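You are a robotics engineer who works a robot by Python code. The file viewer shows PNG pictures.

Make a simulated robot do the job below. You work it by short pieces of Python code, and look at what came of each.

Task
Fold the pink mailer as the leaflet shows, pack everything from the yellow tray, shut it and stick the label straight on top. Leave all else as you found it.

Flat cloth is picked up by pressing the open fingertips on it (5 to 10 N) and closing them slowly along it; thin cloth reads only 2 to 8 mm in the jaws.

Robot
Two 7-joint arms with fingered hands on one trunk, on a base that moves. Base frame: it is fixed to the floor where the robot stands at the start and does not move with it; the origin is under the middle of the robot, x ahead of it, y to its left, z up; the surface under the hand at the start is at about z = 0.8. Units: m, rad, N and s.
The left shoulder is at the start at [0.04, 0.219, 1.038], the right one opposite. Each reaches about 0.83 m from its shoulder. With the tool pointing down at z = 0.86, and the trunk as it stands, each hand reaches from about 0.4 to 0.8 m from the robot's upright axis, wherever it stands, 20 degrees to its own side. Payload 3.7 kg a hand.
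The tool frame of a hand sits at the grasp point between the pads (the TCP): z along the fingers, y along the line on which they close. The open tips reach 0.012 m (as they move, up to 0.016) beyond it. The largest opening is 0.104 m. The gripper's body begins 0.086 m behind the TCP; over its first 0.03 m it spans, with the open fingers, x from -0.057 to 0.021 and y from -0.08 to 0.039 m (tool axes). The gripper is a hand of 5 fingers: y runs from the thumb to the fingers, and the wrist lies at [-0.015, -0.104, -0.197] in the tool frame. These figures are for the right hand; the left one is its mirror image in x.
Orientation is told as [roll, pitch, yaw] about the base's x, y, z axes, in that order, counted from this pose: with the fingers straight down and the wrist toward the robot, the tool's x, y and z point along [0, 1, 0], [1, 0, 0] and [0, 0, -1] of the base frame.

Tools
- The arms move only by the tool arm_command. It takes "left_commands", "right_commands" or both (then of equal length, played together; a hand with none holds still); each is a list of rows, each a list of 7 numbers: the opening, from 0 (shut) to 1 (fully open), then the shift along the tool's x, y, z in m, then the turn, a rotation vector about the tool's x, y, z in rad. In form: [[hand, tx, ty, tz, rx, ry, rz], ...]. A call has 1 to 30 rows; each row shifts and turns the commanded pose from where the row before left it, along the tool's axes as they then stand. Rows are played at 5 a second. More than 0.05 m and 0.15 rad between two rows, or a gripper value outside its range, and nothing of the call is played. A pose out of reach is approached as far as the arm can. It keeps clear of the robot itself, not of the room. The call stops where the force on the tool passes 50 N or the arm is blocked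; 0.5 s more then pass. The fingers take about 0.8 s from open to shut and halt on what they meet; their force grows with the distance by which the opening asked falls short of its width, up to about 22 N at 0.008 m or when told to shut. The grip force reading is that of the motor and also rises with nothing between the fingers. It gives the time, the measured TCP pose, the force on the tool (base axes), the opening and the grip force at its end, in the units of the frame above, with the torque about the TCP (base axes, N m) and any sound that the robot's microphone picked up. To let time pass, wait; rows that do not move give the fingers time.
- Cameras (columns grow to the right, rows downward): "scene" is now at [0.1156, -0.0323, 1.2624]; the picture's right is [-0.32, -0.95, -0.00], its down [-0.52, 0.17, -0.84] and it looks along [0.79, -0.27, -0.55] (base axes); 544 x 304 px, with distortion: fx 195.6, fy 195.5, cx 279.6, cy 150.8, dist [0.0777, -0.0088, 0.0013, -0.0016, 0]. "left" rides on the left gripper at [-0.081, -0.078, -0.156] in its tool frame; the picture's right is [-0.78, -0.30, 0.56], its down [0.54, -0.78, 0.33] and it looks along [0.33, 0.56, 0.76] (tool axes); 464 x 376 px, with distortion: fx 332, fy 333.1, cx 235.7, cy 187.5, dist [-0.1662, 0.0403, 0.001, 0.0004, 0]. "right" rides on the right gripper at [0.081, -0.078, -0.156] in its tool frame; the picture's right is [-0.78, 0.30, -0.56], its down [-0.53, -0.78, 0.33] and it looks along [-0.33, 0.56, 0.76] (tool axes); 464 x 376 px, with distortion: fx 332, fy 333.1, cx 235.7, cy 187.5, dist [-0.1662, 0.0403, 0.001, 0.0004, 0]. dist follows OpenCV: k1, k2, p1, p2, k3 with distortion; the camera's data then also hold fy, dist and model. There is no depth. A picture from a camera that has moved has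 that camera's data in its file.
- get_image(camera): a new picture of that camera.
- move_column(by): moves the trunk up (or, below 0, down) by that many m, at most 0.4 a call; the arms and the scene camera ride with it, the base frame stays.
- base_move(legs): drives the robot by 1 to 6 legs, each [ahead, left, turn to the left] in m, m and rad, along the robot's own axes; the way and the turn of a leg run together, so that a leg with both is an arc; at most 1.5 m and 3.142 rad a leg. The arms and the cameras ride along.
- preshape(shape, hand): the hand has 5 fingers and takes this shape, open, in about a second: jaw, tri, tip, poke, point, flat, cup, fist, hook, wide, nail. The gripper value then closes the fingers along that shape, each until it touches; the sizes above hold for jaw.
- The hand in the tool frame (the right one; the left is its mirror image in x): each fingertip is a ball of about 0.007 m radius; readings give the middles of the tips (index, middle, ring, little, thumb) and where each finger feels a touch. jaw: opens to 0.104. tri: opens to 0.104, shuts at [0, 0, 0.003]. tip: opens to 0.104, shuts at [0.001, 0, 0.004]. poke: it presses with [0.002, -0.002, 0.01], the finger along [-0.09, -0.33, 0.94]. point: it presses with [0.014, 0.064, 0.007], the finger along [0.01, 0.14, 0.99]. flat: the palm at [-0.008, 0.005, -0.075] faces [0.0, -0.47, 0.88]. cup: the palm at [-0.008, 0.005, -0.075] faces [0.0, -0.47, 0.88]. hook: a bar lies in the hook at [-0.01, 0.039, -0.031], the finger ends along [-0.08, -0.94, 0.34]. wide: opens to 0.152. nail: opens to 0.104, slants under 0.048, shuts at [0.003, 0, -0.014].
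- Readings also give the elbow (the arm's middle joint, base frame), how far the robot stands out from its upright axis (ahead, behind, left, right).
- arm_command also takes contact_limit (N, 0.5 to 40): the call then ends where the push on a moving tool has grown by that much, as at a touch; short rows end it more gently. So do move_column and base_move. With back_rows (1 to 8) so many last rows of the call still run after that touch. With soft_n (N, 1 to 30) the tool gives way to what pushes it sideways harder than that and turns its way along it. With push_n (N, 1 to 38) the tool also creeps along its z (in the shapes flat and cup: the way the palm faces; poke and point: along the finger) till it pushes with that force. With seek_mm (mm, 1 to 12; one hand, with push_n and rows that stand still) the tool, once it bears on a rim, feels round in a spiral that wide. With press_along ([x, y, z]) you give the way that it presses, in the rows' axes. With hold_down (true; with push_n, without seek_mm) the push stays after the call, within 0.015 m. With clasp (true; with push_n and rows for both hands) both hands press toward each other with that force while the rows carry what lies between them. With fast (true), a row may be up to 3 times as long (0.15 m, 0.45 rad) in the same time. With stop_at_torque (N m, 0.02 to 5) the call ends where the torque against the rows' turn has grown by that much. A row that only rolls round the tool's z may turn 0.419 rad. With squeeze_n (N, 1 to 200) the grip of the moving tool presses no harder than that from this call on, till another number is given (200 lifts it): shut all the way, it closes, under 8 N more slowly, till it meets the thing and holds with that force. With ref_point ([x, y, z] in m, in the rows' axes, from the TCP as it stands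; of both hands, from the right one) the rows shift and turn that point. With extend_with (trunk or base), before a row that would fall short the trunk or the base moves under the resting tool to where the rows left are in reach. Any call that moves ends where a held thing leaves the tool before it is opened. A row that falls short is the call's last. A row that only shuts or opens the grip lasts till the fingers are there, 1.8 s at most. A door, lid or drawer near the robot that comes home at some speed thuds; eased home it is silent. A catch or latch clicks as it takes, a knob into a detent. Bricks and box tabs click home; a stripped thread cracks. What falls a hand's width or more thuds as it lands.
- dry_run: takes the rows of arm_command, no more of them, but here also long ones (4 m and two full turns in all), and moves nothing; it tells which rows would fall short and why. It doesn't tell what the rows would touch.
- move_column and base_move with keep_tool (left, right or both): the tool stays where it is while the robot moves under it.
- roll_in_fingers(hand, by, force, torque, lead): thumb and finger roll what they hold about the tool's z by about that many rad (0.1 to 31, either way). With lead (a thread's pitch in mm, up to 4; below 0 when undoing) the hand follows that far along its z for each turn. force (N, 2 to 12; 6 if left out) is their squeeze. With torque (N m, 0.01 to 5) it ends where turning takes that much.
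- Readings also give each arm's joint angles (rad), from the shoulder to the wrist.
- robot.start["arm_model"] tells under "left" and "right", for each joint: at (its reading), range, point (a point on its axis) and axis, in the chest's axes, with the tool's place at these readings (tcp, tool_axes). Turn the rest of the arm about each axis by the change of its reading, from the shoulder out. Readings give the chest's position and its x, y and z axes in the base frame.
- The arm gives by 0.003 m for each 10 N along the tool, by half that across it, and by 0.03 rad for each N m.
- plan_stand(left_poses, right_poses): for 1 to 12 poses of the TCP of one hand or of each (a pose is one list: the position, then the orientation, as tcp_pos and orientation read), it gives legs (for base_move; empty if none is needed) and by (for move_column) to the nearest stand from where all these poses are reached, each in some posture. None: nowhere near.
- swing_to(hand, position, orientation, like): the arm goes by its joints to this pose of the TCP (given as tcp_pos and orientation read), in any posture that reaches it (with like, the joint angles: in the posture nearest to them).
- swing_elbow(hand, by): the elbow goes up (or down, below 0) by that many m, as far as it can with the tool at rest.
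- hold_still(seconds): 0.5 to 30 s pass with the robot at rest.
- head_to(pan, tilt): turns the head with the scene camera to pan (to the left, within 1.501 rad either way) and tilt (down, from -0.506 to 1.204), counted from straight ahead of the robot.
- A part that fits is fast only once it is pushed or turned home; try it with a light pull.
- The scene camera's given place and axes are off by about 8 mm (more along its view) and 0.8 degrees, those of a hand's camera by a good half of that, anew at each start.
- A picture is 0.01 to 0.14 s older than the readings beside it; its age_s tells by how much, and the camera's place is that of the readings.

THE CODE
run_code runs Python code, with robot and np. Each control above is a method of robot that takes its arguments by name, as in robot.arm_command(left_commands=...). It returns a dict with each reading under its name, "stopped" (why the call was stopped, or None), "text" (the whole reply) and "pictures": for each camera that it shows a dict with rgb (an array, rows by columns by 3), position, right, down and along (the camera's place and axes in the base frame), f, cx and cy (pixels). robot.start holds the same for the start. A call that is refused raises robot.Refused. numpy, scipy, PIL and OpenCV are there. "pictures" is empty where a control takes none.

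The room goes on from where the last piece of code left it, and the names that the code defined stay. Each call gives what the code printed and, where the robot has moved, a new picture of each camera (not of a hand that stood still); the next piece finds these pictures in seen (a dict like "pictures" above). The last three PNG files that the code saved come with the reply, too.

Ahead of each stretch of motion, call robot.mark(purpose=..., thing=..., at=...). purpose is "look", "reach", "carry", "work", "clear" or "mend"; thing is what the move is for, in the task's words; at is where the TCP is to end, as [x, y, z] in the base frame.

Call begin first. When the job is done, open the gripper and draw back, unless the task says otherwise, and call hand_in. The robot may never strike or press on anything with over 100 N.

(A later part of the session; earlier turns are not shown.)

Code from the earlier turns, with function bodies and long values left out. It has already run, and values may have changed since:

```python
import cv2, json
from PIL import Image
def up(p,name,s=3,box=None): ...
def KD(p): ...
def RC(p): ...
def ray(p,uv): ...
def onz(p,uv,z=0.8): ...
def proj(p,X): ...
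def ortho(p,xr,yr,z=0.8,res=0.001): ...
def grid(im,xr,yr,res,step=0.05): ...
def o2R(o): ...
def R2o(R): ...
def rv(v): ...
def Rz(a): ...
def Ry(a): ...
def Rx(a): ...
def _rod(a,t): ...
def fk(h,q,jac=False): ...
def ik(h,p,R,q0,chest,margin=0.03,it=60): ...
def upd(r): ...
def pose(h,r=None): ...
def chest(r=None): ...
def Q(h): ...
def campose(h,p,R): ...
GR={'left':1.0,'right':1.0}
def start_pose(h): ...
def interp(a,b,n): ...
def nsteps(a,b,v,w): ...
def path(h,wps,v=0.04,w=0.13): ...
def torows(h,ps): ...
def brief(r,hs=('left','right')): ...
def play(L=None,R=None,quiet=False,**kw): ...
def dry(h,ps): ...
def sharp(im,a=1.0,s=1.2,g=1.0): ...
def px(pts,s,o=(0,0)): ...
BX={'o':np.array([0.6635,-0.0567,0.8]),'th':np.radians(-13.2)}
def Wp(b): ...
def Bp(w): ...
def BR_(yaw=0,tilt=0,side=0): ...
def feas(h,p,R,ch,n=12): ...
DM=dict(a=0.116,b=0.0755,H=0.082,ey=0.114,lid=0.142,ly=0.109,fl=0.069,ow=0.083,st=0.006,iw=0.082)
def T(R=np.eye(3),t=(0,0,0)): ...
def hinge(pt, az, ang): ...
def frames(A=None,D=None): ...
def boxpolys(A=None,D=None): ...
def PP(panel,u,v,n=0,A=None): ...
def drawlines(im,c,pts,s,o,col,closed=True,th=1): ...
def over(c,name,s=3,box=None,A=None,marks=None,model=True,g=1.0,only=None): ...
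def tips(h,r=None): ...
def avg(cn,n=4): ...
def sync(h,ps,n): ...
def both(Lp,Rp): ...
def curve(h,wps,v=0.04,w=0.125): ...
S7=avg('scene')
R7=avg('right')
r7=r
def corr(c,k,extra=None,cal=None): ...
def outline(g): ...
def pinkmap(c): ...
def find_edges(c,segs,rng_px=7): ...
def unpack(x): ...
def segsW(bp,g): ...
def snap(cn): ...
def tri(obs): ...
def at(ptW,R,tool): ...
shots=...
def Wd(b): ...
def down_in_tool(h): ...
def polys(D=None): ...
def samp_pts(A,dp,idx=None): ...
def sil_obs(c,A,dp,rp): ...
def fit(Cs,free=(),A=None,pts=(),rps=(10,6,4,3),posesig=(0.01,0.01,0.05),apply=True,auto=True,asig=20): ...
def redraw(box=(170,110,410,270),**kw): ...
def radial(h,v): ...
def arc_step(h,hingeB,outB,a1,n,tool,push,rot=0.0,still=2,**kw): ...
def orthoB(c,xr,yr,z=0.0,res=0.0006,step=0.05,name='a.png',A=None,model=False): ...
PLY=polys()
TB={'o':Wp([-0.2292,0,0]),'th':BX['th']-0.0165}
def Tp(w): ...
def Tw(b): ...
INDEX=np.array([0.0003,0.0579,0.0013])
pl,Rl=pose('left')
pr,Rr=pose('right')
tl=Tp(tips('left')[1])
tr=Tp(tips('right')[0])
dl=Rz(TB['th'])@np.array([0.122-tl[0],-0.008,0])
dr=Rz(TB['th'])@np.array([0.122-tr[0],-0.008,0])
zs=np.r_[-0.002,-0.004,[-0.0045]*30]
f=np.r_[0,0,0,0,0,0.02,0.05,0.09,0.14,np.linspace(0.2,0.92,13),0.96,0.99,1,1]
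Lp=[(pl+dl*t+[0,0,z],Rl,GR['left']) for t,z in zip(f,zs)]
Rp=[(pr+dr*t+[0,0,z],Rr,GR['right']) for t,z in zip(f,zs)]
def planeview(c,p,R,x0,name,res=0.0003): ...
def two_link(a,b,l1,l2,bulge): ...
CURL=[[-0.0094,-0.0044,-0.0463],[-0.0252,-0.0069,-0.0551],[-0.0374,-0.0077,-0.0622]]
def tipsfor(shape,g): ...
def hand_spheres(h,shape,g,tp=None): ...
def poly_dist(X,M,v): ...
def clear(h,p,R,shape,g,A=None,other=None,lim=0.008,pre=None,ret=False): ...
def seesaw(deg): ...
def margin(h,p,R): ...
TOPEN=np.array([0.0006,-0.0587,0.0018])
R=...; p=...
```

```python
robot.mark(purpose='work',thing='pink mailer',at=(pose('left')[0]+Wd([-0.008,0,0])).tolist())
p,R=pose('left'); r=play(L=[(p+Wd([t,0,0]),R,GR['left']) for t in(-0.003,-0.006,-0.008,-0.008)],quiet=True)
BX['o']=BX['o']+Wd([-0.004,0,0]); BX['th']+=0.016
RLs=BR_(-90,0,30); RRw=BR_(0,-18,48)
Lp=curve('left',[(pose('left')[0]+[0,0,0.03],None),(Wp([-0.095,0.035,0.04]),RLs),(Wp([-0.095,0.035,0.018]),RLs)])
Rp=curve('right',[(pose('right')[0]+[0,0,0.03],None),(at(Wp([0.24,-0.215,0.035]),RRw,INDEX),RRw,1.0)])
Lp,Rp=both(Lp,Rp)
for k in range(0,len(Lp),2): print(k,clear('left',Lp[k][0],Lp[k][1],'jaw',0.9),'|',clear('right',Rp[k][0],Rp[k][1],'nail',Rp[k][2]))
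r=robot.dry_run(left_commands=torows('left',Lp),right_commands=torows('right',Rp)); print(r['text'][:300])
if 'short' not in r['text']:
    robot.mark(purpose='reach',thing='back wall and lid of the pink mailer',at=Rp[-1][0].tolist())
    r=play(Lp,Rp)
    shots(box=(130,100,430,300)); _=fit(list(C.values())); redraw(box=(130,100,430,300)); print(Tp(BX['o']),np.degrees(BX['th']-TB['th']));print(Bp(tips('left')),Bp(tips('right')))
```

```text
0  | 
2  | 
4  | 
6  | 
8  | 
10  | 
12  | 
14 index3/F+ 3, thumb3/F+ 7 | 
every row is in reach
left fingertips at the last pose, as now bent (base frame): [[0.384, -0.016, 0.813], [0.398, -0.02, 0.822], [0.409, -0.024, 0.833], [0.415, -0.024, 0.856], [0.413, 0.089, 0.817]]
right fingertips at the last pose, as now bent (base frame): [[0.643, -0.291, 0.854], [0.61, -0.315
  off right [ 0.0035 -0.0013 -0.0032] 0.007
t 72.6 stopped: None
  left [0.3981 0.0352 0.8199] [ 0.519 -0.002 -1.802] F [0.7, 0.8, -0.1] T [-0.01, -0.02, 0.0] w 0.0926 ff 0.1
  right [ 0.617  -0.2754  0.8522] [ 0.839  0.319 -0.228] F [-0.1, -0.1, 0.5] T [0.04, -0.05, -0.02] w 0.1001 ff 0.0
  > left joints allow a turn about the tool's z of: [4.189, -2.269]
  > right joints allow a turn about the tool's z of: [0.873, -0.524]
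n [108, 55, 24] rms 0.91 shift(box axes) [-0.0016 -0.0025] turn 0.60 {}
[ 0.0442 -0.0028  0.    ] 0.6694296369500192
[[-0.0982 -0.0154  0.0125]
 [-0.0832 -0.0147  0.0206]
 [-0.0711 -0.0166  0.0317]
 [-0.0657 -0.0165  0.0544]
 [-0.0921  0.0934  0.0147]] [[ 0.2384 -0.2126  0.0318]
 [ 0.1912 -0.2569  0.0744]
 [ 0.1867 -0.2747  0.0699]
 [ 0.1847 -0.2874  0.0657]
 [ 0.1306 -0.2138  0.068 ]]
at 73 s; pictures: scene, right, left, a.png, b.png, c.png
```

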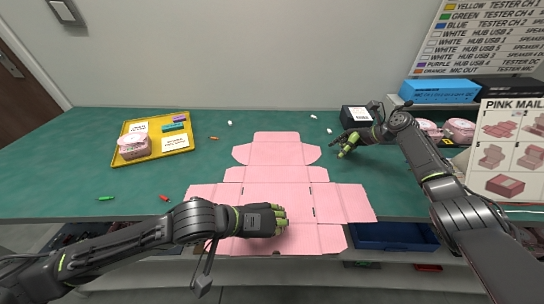

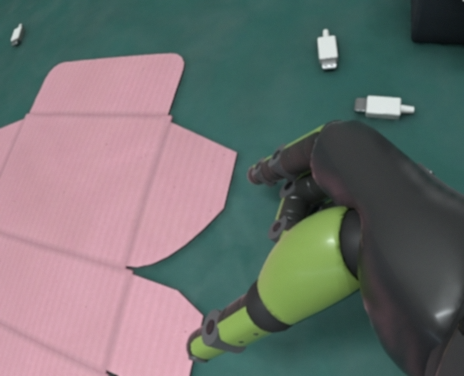

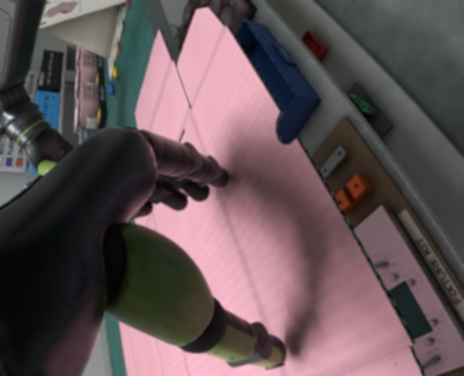

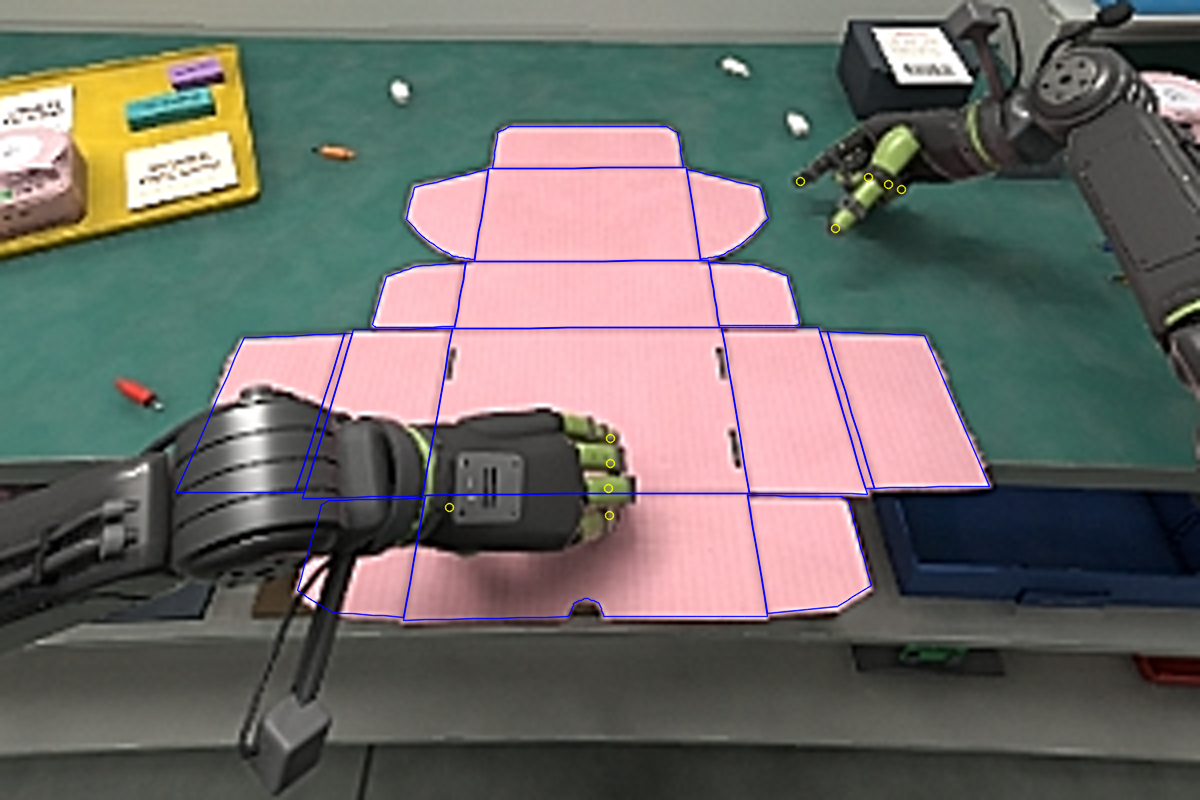

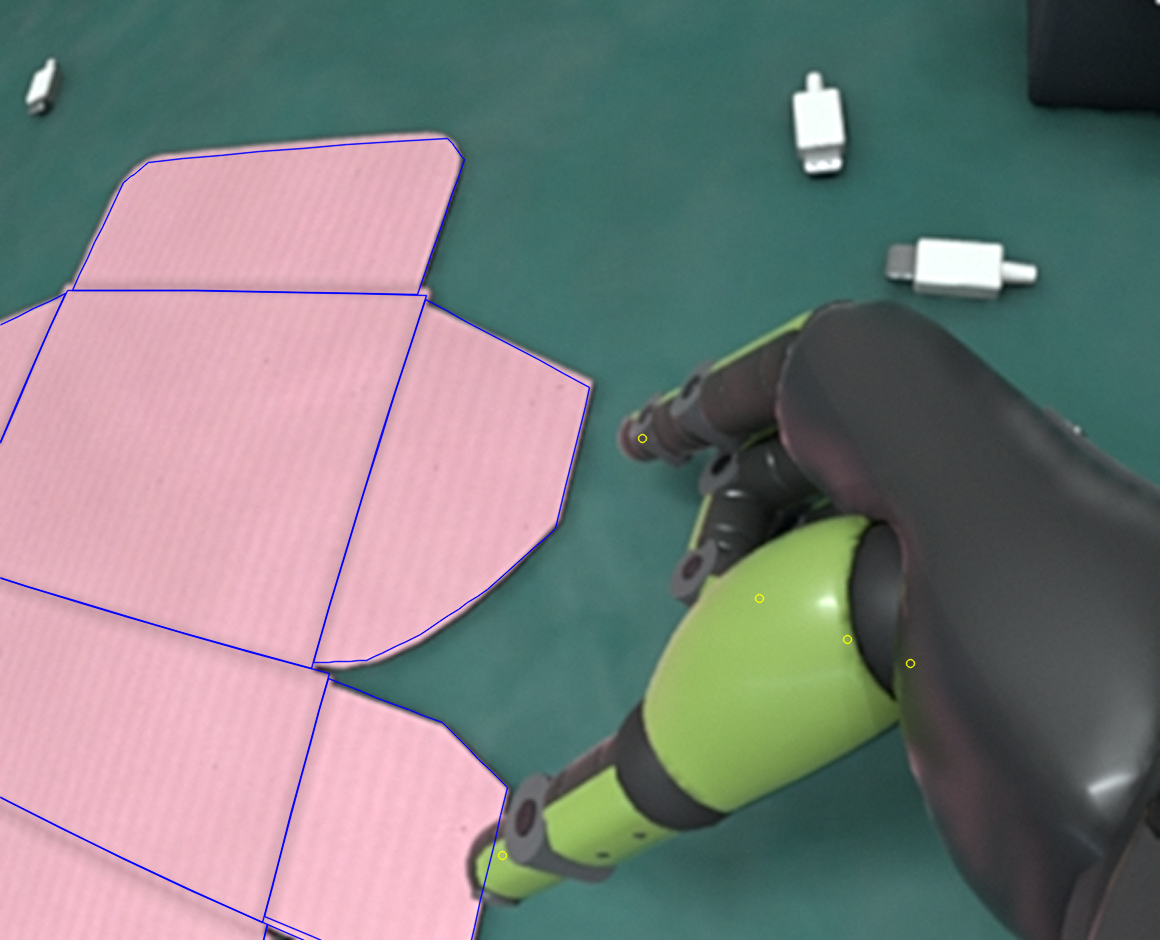

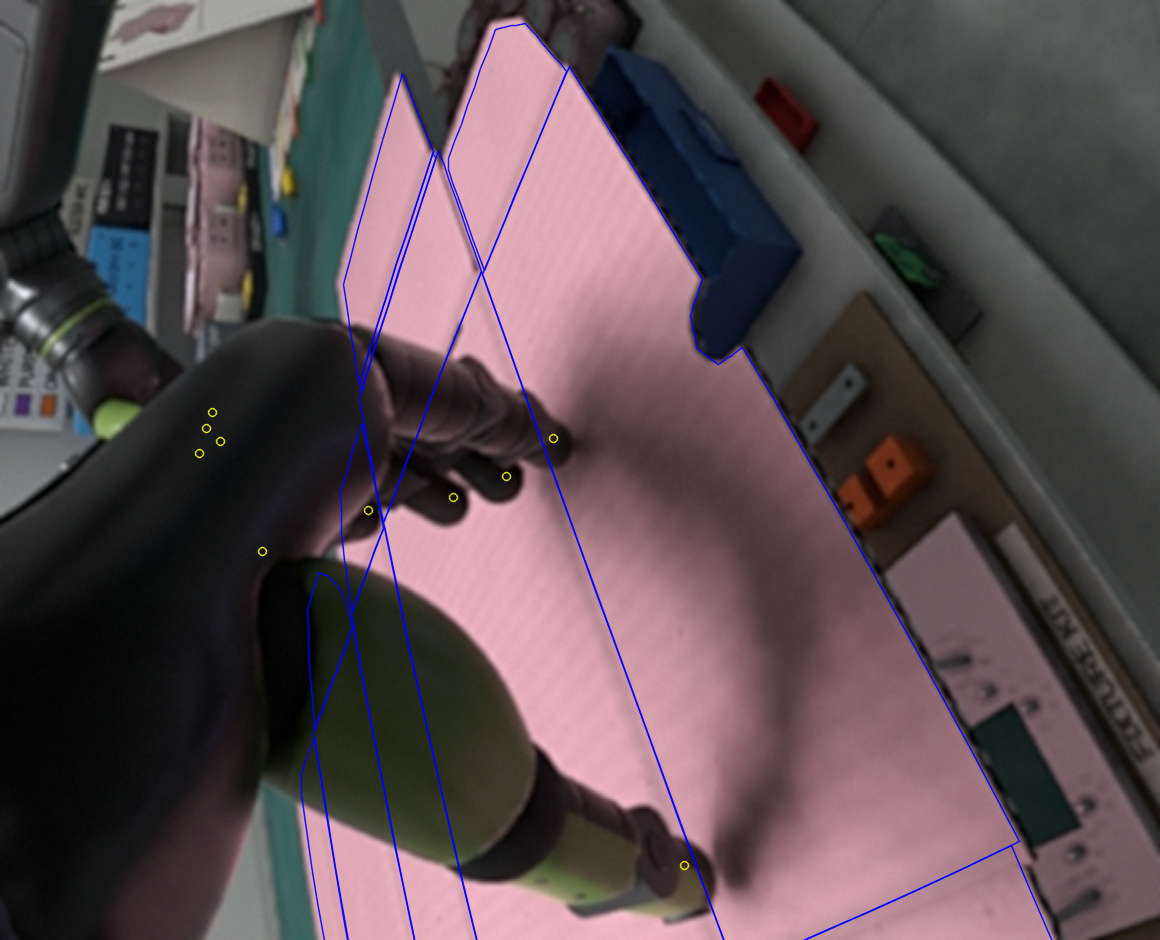

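```python
p,R=pose('left')
Lp=[(p+Wd([0.0015*t,0,-0.0185*t]),R,0.9) for t in (0.15,0.27,0.38,0.5,0.62,0.74,0.86,0.95,1,1,1)]
Rp=sync('right',path('right',[(at(Wp([0.24,-0.205,0.014]),RRw,INDEX),RRw)]),9); Rp+=Rp[-1:]*2
robot.mark(purpose='work',thing='back wall and lid of the pink mailer',at=Lp[-1][0].tolist())
r=play(Lp,Rp)
shots(box=(130,100,430,300),model=False)
X,e=None,None
print(Bp(tips('left')),Bp(tips('right')))
```

```text
t 75.3 stopped: None
  left [0.4008 0.034  0.8015] [ 0.518 -0.005 -1.806] F [-0.6, 0.5, 1.4] T [-0.14, 0.01, -0.06] w 0.091 ff 0.1
  right [ 0.6146 -0.2636  0.8343] [ 0.841  0.314 -0.233] F [-0.1, -0.2, 1.0] T [-0.02, -0.02, 0.01] w 0.1001 ff 0.0
  > left_mean force: [-0.22, -0.13, 2.27]
  > left_touch: [[-0.0097, 0.0601, 0.0094], -, -, -, -]
  > right_mean force: [-0.09, 0.38, -0.1]
  > left joints allow a turn about the tool's z of: [4.363, -2.094]
  > right joints allow a turn about the tool's z of: [1.047, -0.524]
[[-0.0959 -0.0169 -0.0053]
 [-0.0805 -0.0153  0.0023]
 [-0.0684 -0.0172  0.0135]
 [-0.0629 -0.0171  0.0362]
 [-0.089   0.0928 -0.0039]] [[ 0.2336 -0.2019  0.0142]
 [ 0.1859 -0.2459  0.0564]
 [ 0.1813 -0.2637  0.0519]
 [ 0.1793 -0.2764  0.0477]
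 [ 0.1256 -0.2026  0.0498]]
at 75 s; pictures: scene, right, left, a.png, b.png, c.png
```

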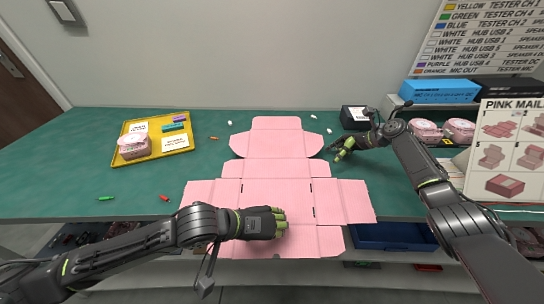

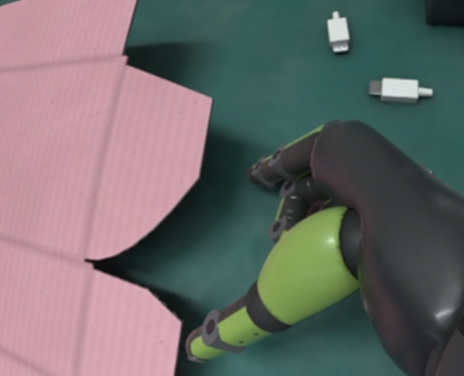

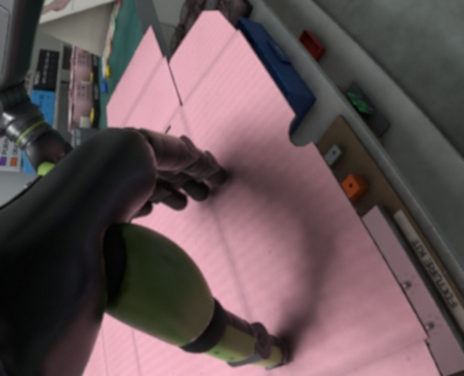

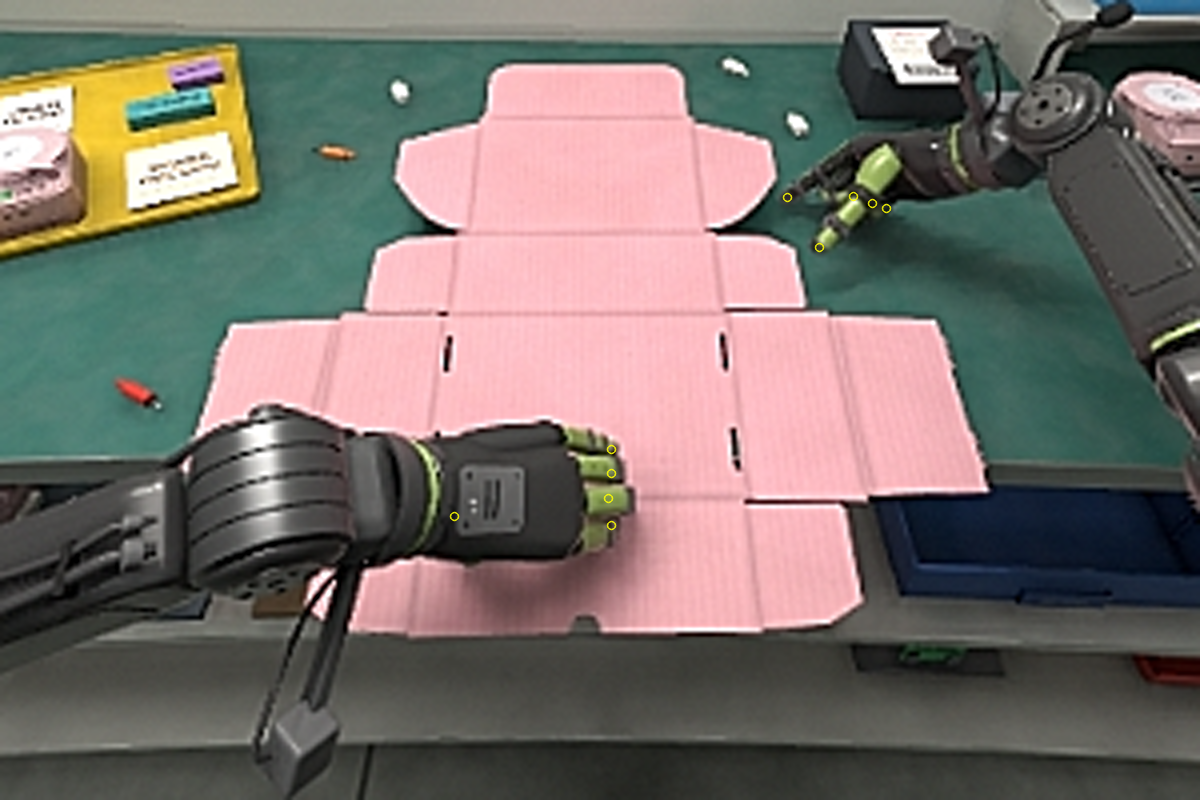

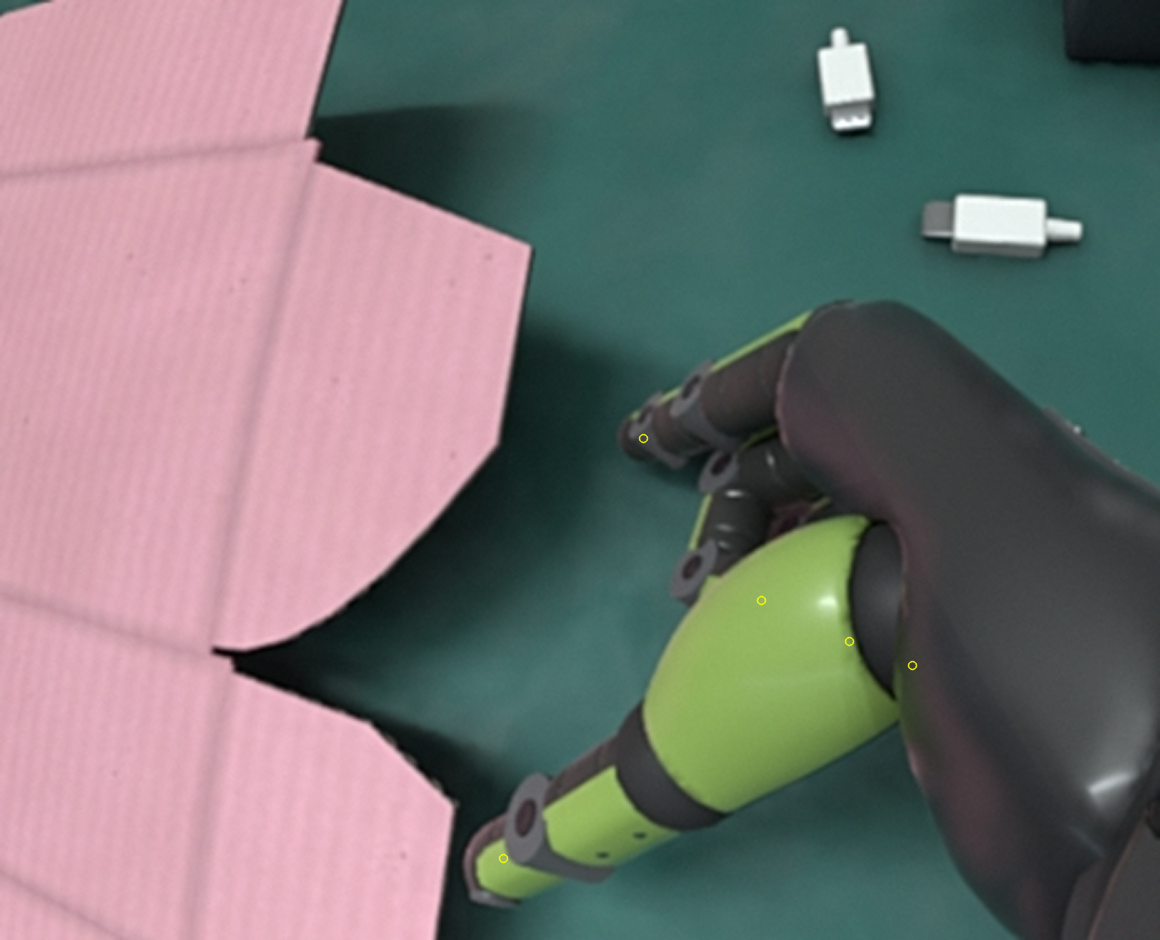

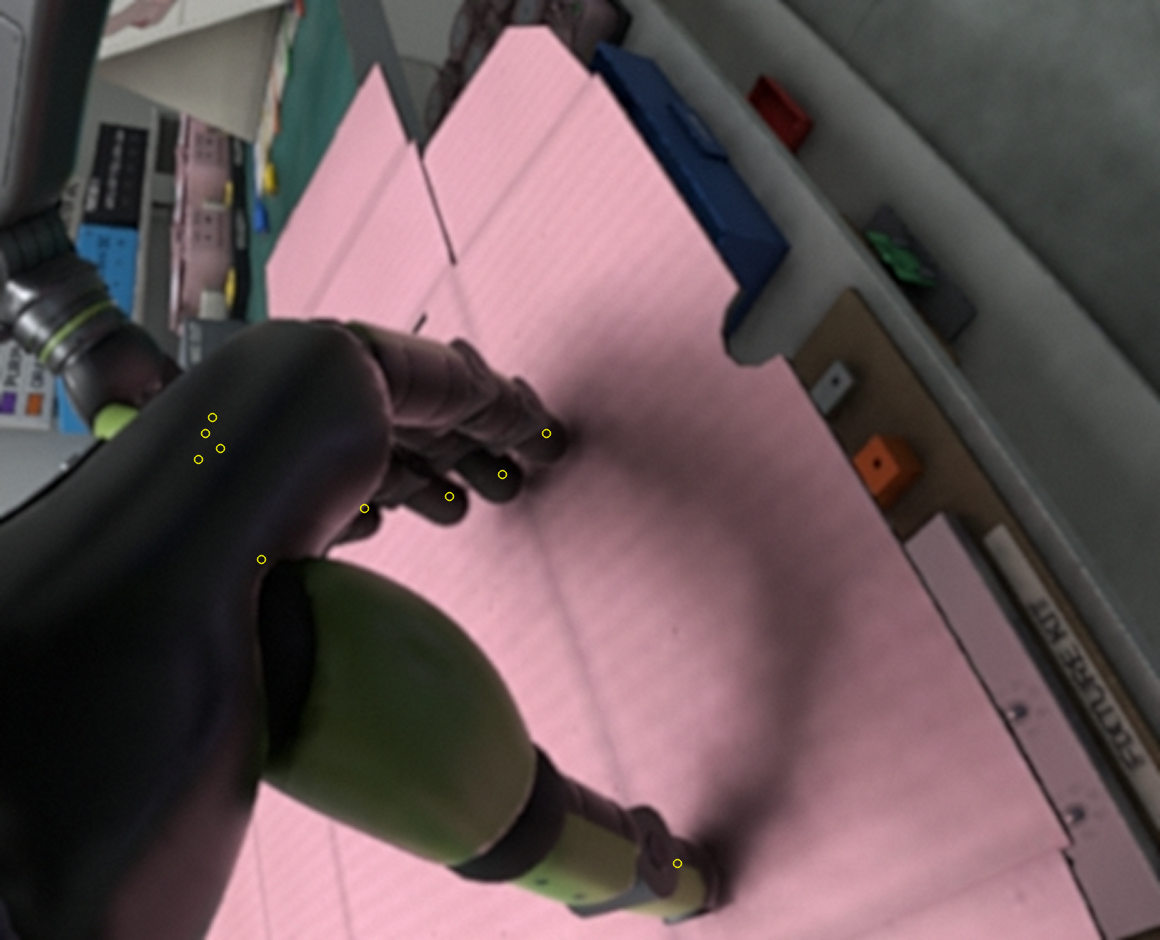

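```python
for a,b in(((531,246),(772,141)),((499,445),(777,175)),((455,804),(797,250)),((318,141),(692,118))):
    X,e=tri([(C['right'],px([a],2.5)),(C['scene'],px([b],4,(130,100)))]); print(Bp(X),e)
```

```text
[ 0.2582 -0.1823  0.0675] [1.4, 0.2]
[ 0.2125 -0.1815  0.0588] [2.4, 0.4]
[ 0.1316 -0.1858  0.0405] [1.7, 0.3]
[ 0.2928 -0.1066  0.071 ] [0.8, 0.1]
at 75 s; pictures: none, as the robot has not moved
```

```python
def armpts(h,p,R):
    q,e,pts=ik(h,p,R,Q(h),chest()); return Bp(pts[3]),Bp(pts[6]),e
for a,b in(((0,-18,70),[0.24,-0.158,0.043]),((0,-18,65),[0.24,-0.158,0.04]),((5,-20,70),[0.24,-0.158,0.043])):
    R=BR_(*a); p=at(Wp(b),R,INDEX); print(a,margin('right',p,R),clear('right',p,R,'nail',1,pre=seesaw(12.3)),armpts('right',p,R),Bp(p+R@TOPEN))
IP=np.array([0.004,0.051,-0.018])  # index shaft, near the last joint
def backpose(phi,a,r=0.166,Y=-0.180,off=0.009):
    f=np.radians(phi); R=BR_(*a)
    return at(Wp([DM['b']+r*np.cos(f)+off*np.sin(f),Y,0.001+r*np.sin(f)-off*np.cos(f)]),R,IP),R
def bori(phi): return (np.interp(phi,[20,90,125],[0,12,22]),np.interp(phi,[20,60,125],[-18,-18,0]),70)
Rh=BR_(-90,0,30); ph=Wp([0.012,0.035,0.013])
for phi in(20,40,60,80,100,115,125):
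    p,R=backpose(phi,bori(phi)); print(phi,margin('right',p,R),clear('right',p,R,'nail',1,A=dict(B=phi),other=(ph,Rh,'jaw',0.9)),armpts('right',p,R)[1])
```

```text
(0, -18, 70) 0.86 index2/wR- -4, index1/wR+ 1, index2/wR+ 2, middle1/wR+ 2, middle2/wR+ 3, index3/wR- 4 (array([-0.1906, -0.3365,  0.1269]), array([ 0.1289, -0.3085,  0.1196]), np.float64(3.742696330362893e-06)) [ 0.1291 -0.1574  0.0791]
(0, -18, 65) 0.86 index2/wR- -4, index1/wR+ -0, index2/wR+ 1, middle1/wR+ 2, middle2/wR+ 3, index3/wR- 6 (array([-0.1855, -0.3377,  0.1346]), array([ 0.1329, -0.3046,  0.129 ]), np.float64(0.00014236431614127727)) [ 0.1291 -0.1574  0.0761]
(5, -20, 70) 0.65 index2/wR- -4, index1/wR+ 2, index2/wR+ 3, index3/wR- 4, middle1/wR+ 5, middle2/wR+ 6 (array([-0.1687, -0.328 ,  0.1536]), array([ 0.1452, -0.3174,  0.1235]), np.float64(4.36785338406948e-05)) [ 0.1308 -0.167   0.083 ]
20 0.85 index2/wR- 0, index3/wR- 6, index1/wR+ 6, index2/wR+ 7, middle1/wR+ 8 [ 0.1274 -0.3137  0.1142]
40 0.96 index2/wR- 1, index3/wR- 6, index1/wR- 6 [ 0.1094 -0.3199  0.1657]
60 0.92 index2/wR- 2, index3/wR- 6, index1/wR- 7 [ 0.0758 -0.3256  0.2052]
80 0.91 index2/wR- 2, index3/wR- 5, index1/wR- 8 [ 0.0259 -0.3318  0.2171]
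100 0.77 index3/wR- 0, index2/wR- 3 [-0.0239 -0.3395  0.2091]
115 0.69 index3/wR- -3, index2/wR- 2 [-0.0565 -0.3459  0.1896]
125 0.66 index3/wR- -5, index2/wR- 2 [-0.0754 -0.3497  0.1706]
at 75 s; pictures: none, as the robot has not moved
```

```python
Rb=BR_(0,-18,70)
Rp=curve('right',[(at(Wp([0.238,-0.195,0.034]),BR_(0,-18,63),INDEX),BR_(0,-18,63)),(at(Wp([0.24,-0.158,0.037]),Rb,INDEX),Rb)],v=0.015,w=0.1)
for a in Rp: print(clear('right',a[0],a[1],'nail',1,pre=seesaw(12.3),lim=0.005))
robot.mark(purpose='reach',thing='back wall and lid of the pink mailer',at=Rp[-1][0].tolist())
r=play(R=Rp)
p,R=pose('left')
Lp=path('left',[(p+[0,0,0.008],R,None,0.004),(Wp([-0.07,0.035,0.035]),R,None,0.02),(Wp([0.012,0.035,0.036]),Rh,None,0.03),(Wp([0.012,0.035,0.015]),Rh,None,0.006)])
robot.mark(purpose='work',thing='base of the pink mailer',at=Lp[-1][0].tolist())
r=play(L=Lp)
p,R=pose('left'); r=play(L=[(p,R,0.9)]*6,push_n=24,press_along=down_in_tool('left'),hold_down=True)
print(Bp(tips('left')),Bp(tips('right')))
shots(box=(130,100,430,300)); _=fit(list(C.values()),['B','lid','wR'],A=dict(B=16)); redraw(box=(130,100,430,300))
```

```text
index2/wR- 1, index1/wR- 2, middle1/wR- 4, middle2/wR- 5
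t 77.0 stopped: None
  right [ 0.627  -0.2185  0.8586] [ 1.217  0.312 -0.228] F [-0.3, 0.4, -0.1] T [-0.02, 0.01, 0.01] w 0.1001 ff 0.0
  > left_touch: [[-0.0096, 0.0554, 0.0088], -, -, -, -]
  > right joints allow a turn about the tool's z of: [1.047, -0.698]
t 79.6 stopped: None
  left [0.5001 0.0077 0.8194] [ 0.524 -0.006 -1.795] F [0.0, -0.8, 4.8] T [-0.22, 0.05, 0.01] w 0.0944 ff 0.1
  > left_touch: [[-0.0068, 0.0551, 0.0087], -, -, -, -]
  > right_touch: [[0.0093, 0.0503, -0.0175], -, -, -, -]
  > left joints allow a turn about the tool's z of: [3.84, -2.094]
  off left [-0.0002  0.0004 -0.0067] 0.029
t 81.3 stopped: None
  left [0.4999 0.0081 0.8127] [ 0.538 -0.031 -1.797] F [-2.2, 5.6, 24.8] T [-0.58, 0.19, 0.02] w 0.0943 ff 0.0
  > left_mean force: [-1.06, 4.51, 16.94]
  > left_still pressing with: 24
  > left_touch: [[-0.0086, 0.0615, 0.0093], -, -, -, [-0.0027, -0.0619, 0.0077]]
  > right_mean force: [0.31, -1.16, -1.71]
  > right_touch: [[0.0084, 0.046, -0.0167], -, -, -, -]
  > left joints allow a turn about the tool's z of: [3.84, -1.92]
[[ 0.0099 -0.0205  0.0075]
 [ 0.0223 -0.0185  0.0151]
 [ 0.0342 -0.02    0.0266]
 [ 0.0392 -0.0192  0.0493]
 [ 0.0151  0.0902  0.0073]] [[ 0.2392 -0.1567  0.0386]
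 [ 0.1815 -0.2047  0.0654]
 [ 0.1751 -0.2192  0.055 ]
 [ 0.1718 -0.2293  0.0467]
 [ 0.1263 -0.1555  0.0753]]
n [88, 73, 15] rms 0.66 shift(box axes) [-0.005   0.0037] turn 0.65 {'B': (np.float64(11.4), np.float64(0.5)), 'lid': (np.float64(4.6), np.float64(0.7)), 'wR': (np.float64(14.3), np.float64(1.0))}
at 81 s; pictures: scene, right, left, a.png, b.png, c.png
```

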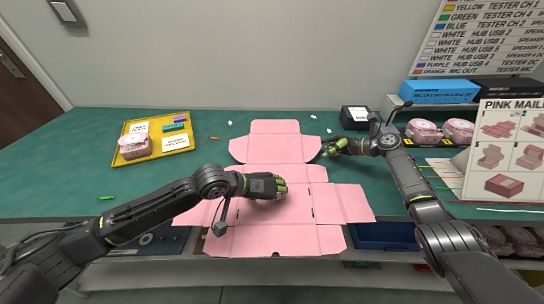

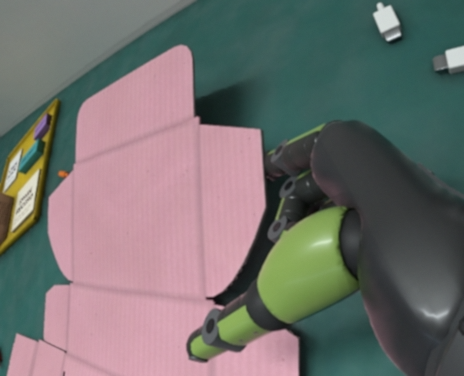

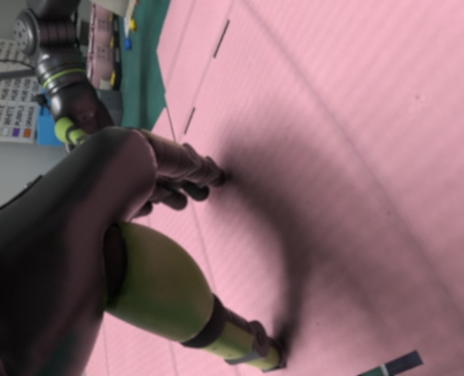

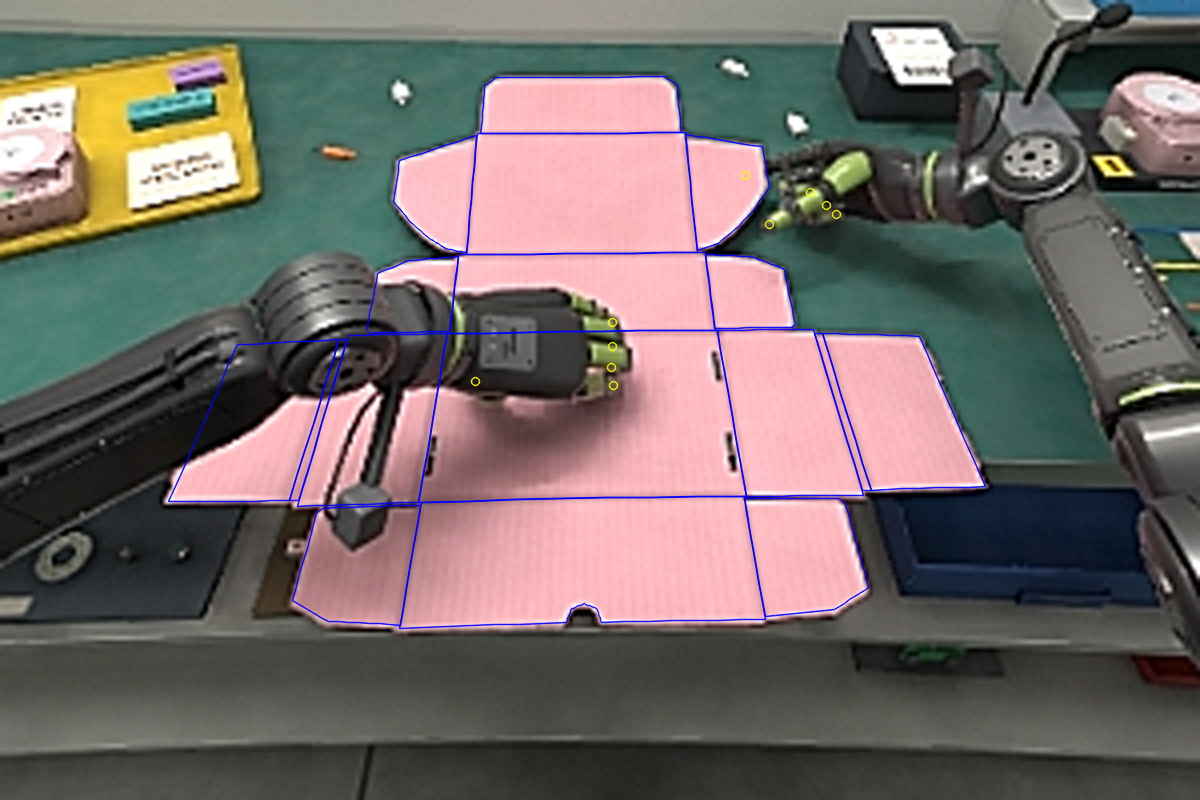

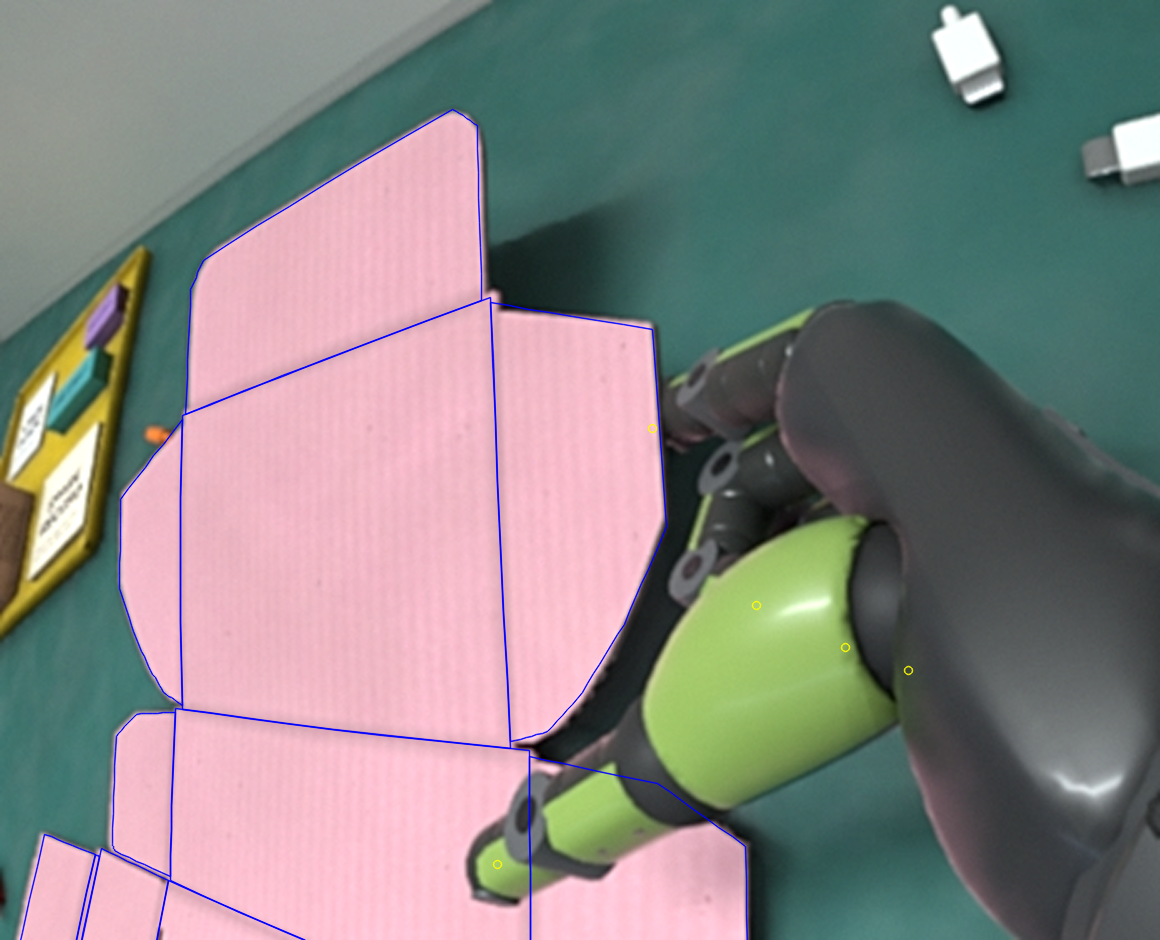

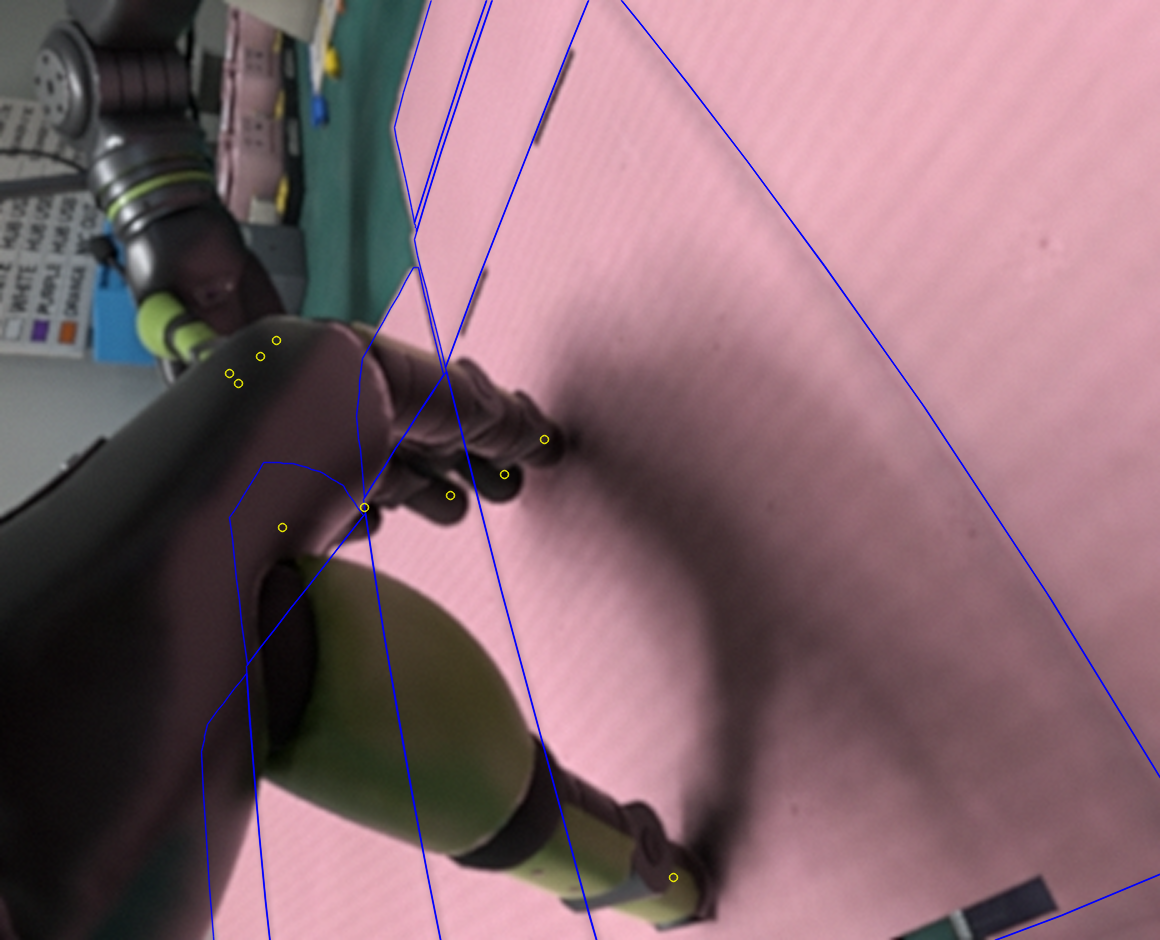

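```python
def tippose(phi,a,r,Y,tool=INDEX,off=0.008):
    f=np.radians(phi); R=BR_(*a)
    return at(Wp([DM['b']+r*np.cos(f)+off*np.sin(f),Y,0.001+r*np.sin(f)-off*np.cos(f)]),R,tool),R
print(Bp(tips('right')[0]))
keys=[(18,(0,-20,78),0.171,-0.154),(22,(0,-22,86),0.173,-0.146),(27,(0,-22,93),0.174,-0.138),(33,(2,-20,98),0.174,-0.132),(40,(6,-18,99),0.174,-0.130)]
pl,Rl=pose('left')
for k in keys:
    p,R=tippose(*k)
    print(k[0],margin('right',p,R),clear('right',p,R,'nail',1,A=dict(B=k[0]-3,lid=4,wR=8),other=(pl,Rl,'jaw',0.9)),armpts('right',p,R)[:2])
```

```text
[ 0.2423 -0.1631  0.0386]
18 0.84 index2/wR- -6, index1/wR+ 0, index3/wR- 0, middle1/wR+ 0, index2/wR+ 1, middle2/wR+ 1 (array([-0.1951, -0.3277,  0.1191]), array([ 0.1254, -0.3084,  0.1066]))
22 0.84 index1/wR- -6, index2/wR- -6, middle1/wR+ -6, middle2/wR+ -5, index3/wR- 1, ring1/wR- 3, ring2/wR- 4, index1/wR+ 5 (array([-0.2043, -0.3231,  0.106 ]), array([ 0.1177, -0.3014,  0.1027]))
27 0.83 index1/wR- -7, middle1/wR+ -6, index2/wR- -6, middle2/wR+ -4, ring1/wR- -3, ring2/wR- -3, ring2/wR+ 0, index3/wR- 1, index1/wR+ 3, middle1/wR- 6 (array([-0.2179, -0.3177,  0.0895]), array([ 0.1059, -0.2916,  0.0997]))
33 0.83 ring2/wR+ -8, middle1/wR+ -8, index1/wR- -6, middle1/wR- -6, ring1/wR- -6, ring2/wR- -5, index2/wR- -4, middle2/wR+ -3, index3/wR- 1, little1/wR- 8 (array([-0.226 , -0.3129,  0.08  ]), array([ 0.0975, -0.2876,  0.0989]))
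40 0.84 middle1/wR+ -8, ring1/wR- -8, ring2/wR+ -7, ring2/wR- -7, middle1/wR- -6, index1/wR- -5, middle2/wR+ -3, index2/wR- -3, index3/wR- 1, little1/wR- 6, little2/wR- 7 (array([-0.2242, -0.3166,  0.0831]), array([ 0.0957, -0.2936,  0.1093]))
at 81 s; pictures: none, as the robot has not moved
```

```python
def score(phi,a,r,Y,wR=9):
    p,R=tippose(phi,a,r,Y); c=clear('right',p,R,'nail',1,A=dict(B=phi-3.5,lid=4,wR=wR),other=(pl,Rl,'jaw',0.9),lim=0.02,ret=True)
    tip=c.get(('index3','wR-'),0.02); s=0
    for (n,k),d in c.items():
        if n=='index3' and k=='wR-': continue
        if n.startswith('index') and k=='wR-': s+=max(0,tip+0.002-d)**2*3
        else: s+=max(0,(0.012 if k=='table' or 'other' in k else tip+0.005)-d)**2
    return s*1e6
from scipy.optimize import minimize
prev=np.array([0,-18,72.]); sol=[]
for phi in(20,26,33,42,55,70,85,100,115,128):
    f=lambda a:score(phi,a,0.176,-0.151)+0.004*np.sum((a-prev)**2)+0.002*(a[2]-80)**2
    o=minimize(f,prev,method='Nelder-Mead',options=dict(maxfev=120,initial_simplex=prev+np.r_[np.zeros((1,3)),np.eye(3)*8])); prev=o.x; sol.append((phi,prev.copy()))
    p,R=tippose(phi,prev,0.176,-0.151)
    print(phi,prev.round(),margin('right',p,R),clear('right',p,R,'nail',1,A=dict(B=phi-3.5,lid=4,wR=9),other=(pl,Rl,'jaw',0.9)),armpts('right',p,R)[1])
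```

```text
20 [ 8. -6. 45.] 0.88 index2/wR- -9, index3/wR- -8, index2/wR+ -5, middle1/wR+ 6, middle2/wR+ 7, index1/wR+ 7 [ 0.1437 -0.2868  0.1648]
26 [-3. -7. 46.] 1.02 index2/wR- -9, index3/wR- -8, index2/wR+ -5, index1/wR+ 8 [ 0.1136 -0.2664  0.1814]
33 [-7. -3. 47.] 1.09 index2/wR- -9, index3/wR- -8, index2/wR+ -5, ring1/wR+ 8 [ 0.0888 -0.2593  0.1895]
42 [-16.  -0.  52.] 0.88 index2/wR- -9, index3/wR- -8, index2/wR+ -5 [ 0.0523 -0.2414  0.198 ]
55 [-17.   9.  53.] 0.68 index2/wR- -9, index3/wR- -8, index2/wR+ -5 [ 0.0105 -0.2379  0.1992]
70 [-28.  12.  65.] 0.44 index2/wR- -9, index3/wR- -8, index2/wR+ -5 [-0.0467 -0.2147  0.1891]
85 [-35.  15.  70.] 0.27 index2/wR- -9, index3/wR- -8, index2/wR+ -5 [-0.0976 -0.1975  0.1804]
100 [-40.  22.  74.] 0.18 index2/wR- -9, index3/wR- -8, index2/wR+ -5 [-0.1452 -0.1828  0.1531]
115 [-49.  28.  81.] 0.20 index2/wR- -9, index3/wR- -8, index2/wR+ -5 [-0.1859 -0.164   0.1111]
128 [-58.  38.  87.] 0.34 index2/wR- -9, index3/wR- -8, index2/wR+ -5 [-0.2099 -0.1493  0.0605]
at 81 s; pictures: none, as the robot has not moved
```

```python
def wingpose(B,a,e=0.046,l=0.092,wR=9,lid=4):
    R=BR_(*a); return at(PP('wR',e,l,-0.008,dict(B=B,lid=lid,wR=wR)),R,INDEX),R
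def score(B,a):
    p,R=wingpose(B,a); c=clear('right',p,R,'nail',1,A=dict(B=B,lid=4,wR=9),other=(pl,Rl,'jaw',0.9),lim=0.02,ret=True); s=0
    for (n,k),d in c.items():
        if n=='index3' and k=='wR-': continue
        if n.startswith('index') and k=='wR-': s+=max(0,0.002-d)**2*3
        else: s+=max(0,(0.012 if k=='table' or 'other' in k else 0.005)-d)**2+(1e-4 if k=='wR+' and n[:5]=='index' and d<0 else 0)
    return s*1e6
prev=np.array([0,-18,90.]); sol=[]
for B in(16,22,30,40,52,66,80,95,110,122):
    f=lambda a:score(B,a)+0.004*np.sum((a-prev)**2)+0.002*(a[2]-80)**2
    o=minimize(f,prev,method='Nelder-Mead',options=dict(maxfev=120,initial_simplex=prev+np.r_[np.zeros((1,3)),np.eye(3)*8])); prev=o.x; sol.append((B,prev.copy()))
    p,R=wingpose(B,prev)
    print(B,prev.round(),margin('right',p,R),clear('right',p,R,'nail',1,A=dict(B=B,lid=4,wR=9),other=(pl,Rl,'jaw',0.9)),armpts('right',p,R)[1])
```

```text
16 [ 23. -34.  99.] -- index3/wR- 0, index2/wR- 2, index1/wR- 6, middle1/wR- 8 [ 0.1442 -0.3309  0.1064]
22 [ 26. -32.  96.] -- index3/wR- 0, index2/wR- 2, index1/wR- 5 [ 0.1472 -0.3343  0.1283]
30 [ 26. -32.  91.] -- index3/wR- 0, index2/wR- 2, index1/wR- 4 [ 0.1523 -0.3367  0.1564]
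40 [ 26. -32.  87.] -- index3/wR- -0, index2/wR- 3, index1/wR- 5 [ 0.1559 -0.3396  0.1833]
52 [ 26. -32.  85.] 0.44 index3/wR- -0, index2/wR- 5, index1/wR- 7 [ 0.1477 -0.3416  0.209 ]
66 [ 26. -32.  83.] 0.54 index3/wR- -0, index2/wR- 7 [ 0.1129 -0.3405  0.2333]
80 [ 26. -32.  82.] 0.56 index3/wR- -0 [ 0.0736 -0.3399  0.2467]
95 [ 26. -32.  81.] 0.65 index3/wR- -0 [ 0.0292 -0.3393  0.2488]
110 [ 26. -32.  81.] 0.61 index3/wR- -0 [-0.0139 -0.339   0.2387]
122 [ 26. -32.  81.] 0.70 index3/wR- -0 [-0.0456 -0.3386  0.2225]
at 81 s; pictures: none, as the robot has not moved
```

```python
def bo(B): return tuple(np.interp(B,[14,18,25,40,70,110,125],v) for v in([2,6,9,14,20,24,25],[-23,-27,-27,-25,-18,-6,0],[82,93,94,89,83,78,78]))
wps=[wingpose(B,bo(B)) for B in(14,18,25,32,40)]
for B,(p,R) in zip((14,18,25,32,40),wps): print(B,margin('right',p,R),clear('right',p,R,'nail',1,A=dict(B=B,lid=4,wR=9),other=(pl,Rl,'jaw',0.9)),armpts('right',p,R)[:2],Bp(p+R@INDEX))
Rp=curve('right',wps,v=0.012,w=0.07); print(len(Rp))
r=robot.dry_run(right_commands=torows('right',Rp)); print(r['text'][:300])
if 'short' not in r['text']:
    robot.mark(purpose='work',thing='back wall of the pink mailer',at=Rp[-1][0].tolist())
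    r=play(R=Rp+Rp[-1:]*3)
    shots(box=(130,80,430,280)); _=fit(list(C.values()),['B','lid','wR'],A=dict(B=39,lid=4,wR=10),rps=(14,10,6,4,3)); redraw(box=(130,80,430,280))
```

```text
14 0.75 index2/wR- -6, index2/wR+ -2, index3/wR- -2, index1/wR+ 1, middle1/wR+ 2, middle2/wR+ 3 (array([-0.1866, -0.3238,  0.1276]), array([ 0.1315, -0.3129,  0.1048])) [ 0.2425 -0.1537  0.0484]
18 0.69 index2/wR- -2, index3/wR- 0, middle1/wR+ 2, index1/wR- 3, middle2/wR+ 3 (array([-0.1855, -0.3206,  0.1273]), array([ 0.1298, -0.3196,  0.0978])) [ 0.2388 -0.1537  0.0599]
25 0.72 index2/wR- -1, index3/wR- 0, index1/wR- 4, middle1/wR+ 4, middle2/wR+ 5, ring1/wR- 8 (array([-0.1845, -0.326 ,  0.1318]), array([ 0.1289, -0.3249,  0.1149])) [ 0.2304 -0.1537  0.0793]
32 0.76 index2/wR- -1, index3/wR- 0, index1/wR- 4, middle1/wR+ 7, middle2/wR+ 8 (array([-0.1833, -0.3332,  0.138 ]), array([ 0.1276, -0.3293,  0.1366])) [ 0.2197 -0.1537  0.0976]
40 0.72 index2/wR- -0, index3/wR- 0, index1/wR- 4 (array([-0.1836, -0.3415,  0.1433]), array([ 0.1234, -0.3337,  0.1598])) [ 0.2048 -0.1537  0.1167]
12
every row is in reach
right fingertips at the last pose, as now bent (base frame): [[0.646, -0.212, 0.917], [0.589, -0.264, 0.936], [0.58, -0.273, 0.922], [0.574, -0.28, 0.912], [0.54, -0.216, 0.967]]
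t 84.8 stopped: None
  right [ 0.5933 -0.2155  0.9413] [1.559 0.441 0.036] F [1.2, 0.0, -1.4] T [-0.04, 0.02, -0.05] w 0.1029 ff 0.1
  > left_mean force: [0.46, 3.17, 24.55]
  > left_still pressing with: 24
  > left_touch: [[-0.0103, 0.0601, 0.0092], -, -, -, [-0.0043, -0.0609, 0.0087]]
  > right_mean force: [0.72, -0.03, -1.73]
  > right_touch: [[0.0032, 0.0538, 0.0048], -, -, -, -]
  > right joints allow a turn about the tool's z of: [0.873, -0.873]
n [91, 62, 15] rms 0.76 shift(box axes) [ 0.0006 -0.0001] turn 0.02 {'B': (np.float64(35.9), np.float64(0.7)), 'lid': (np.float64(5.5), np.float64(1.0)), 'wR': (np.float64(19.7), np.float64(0.9))}
at 85 s; pictures: scene, right, a.png, b.png, c.png
```

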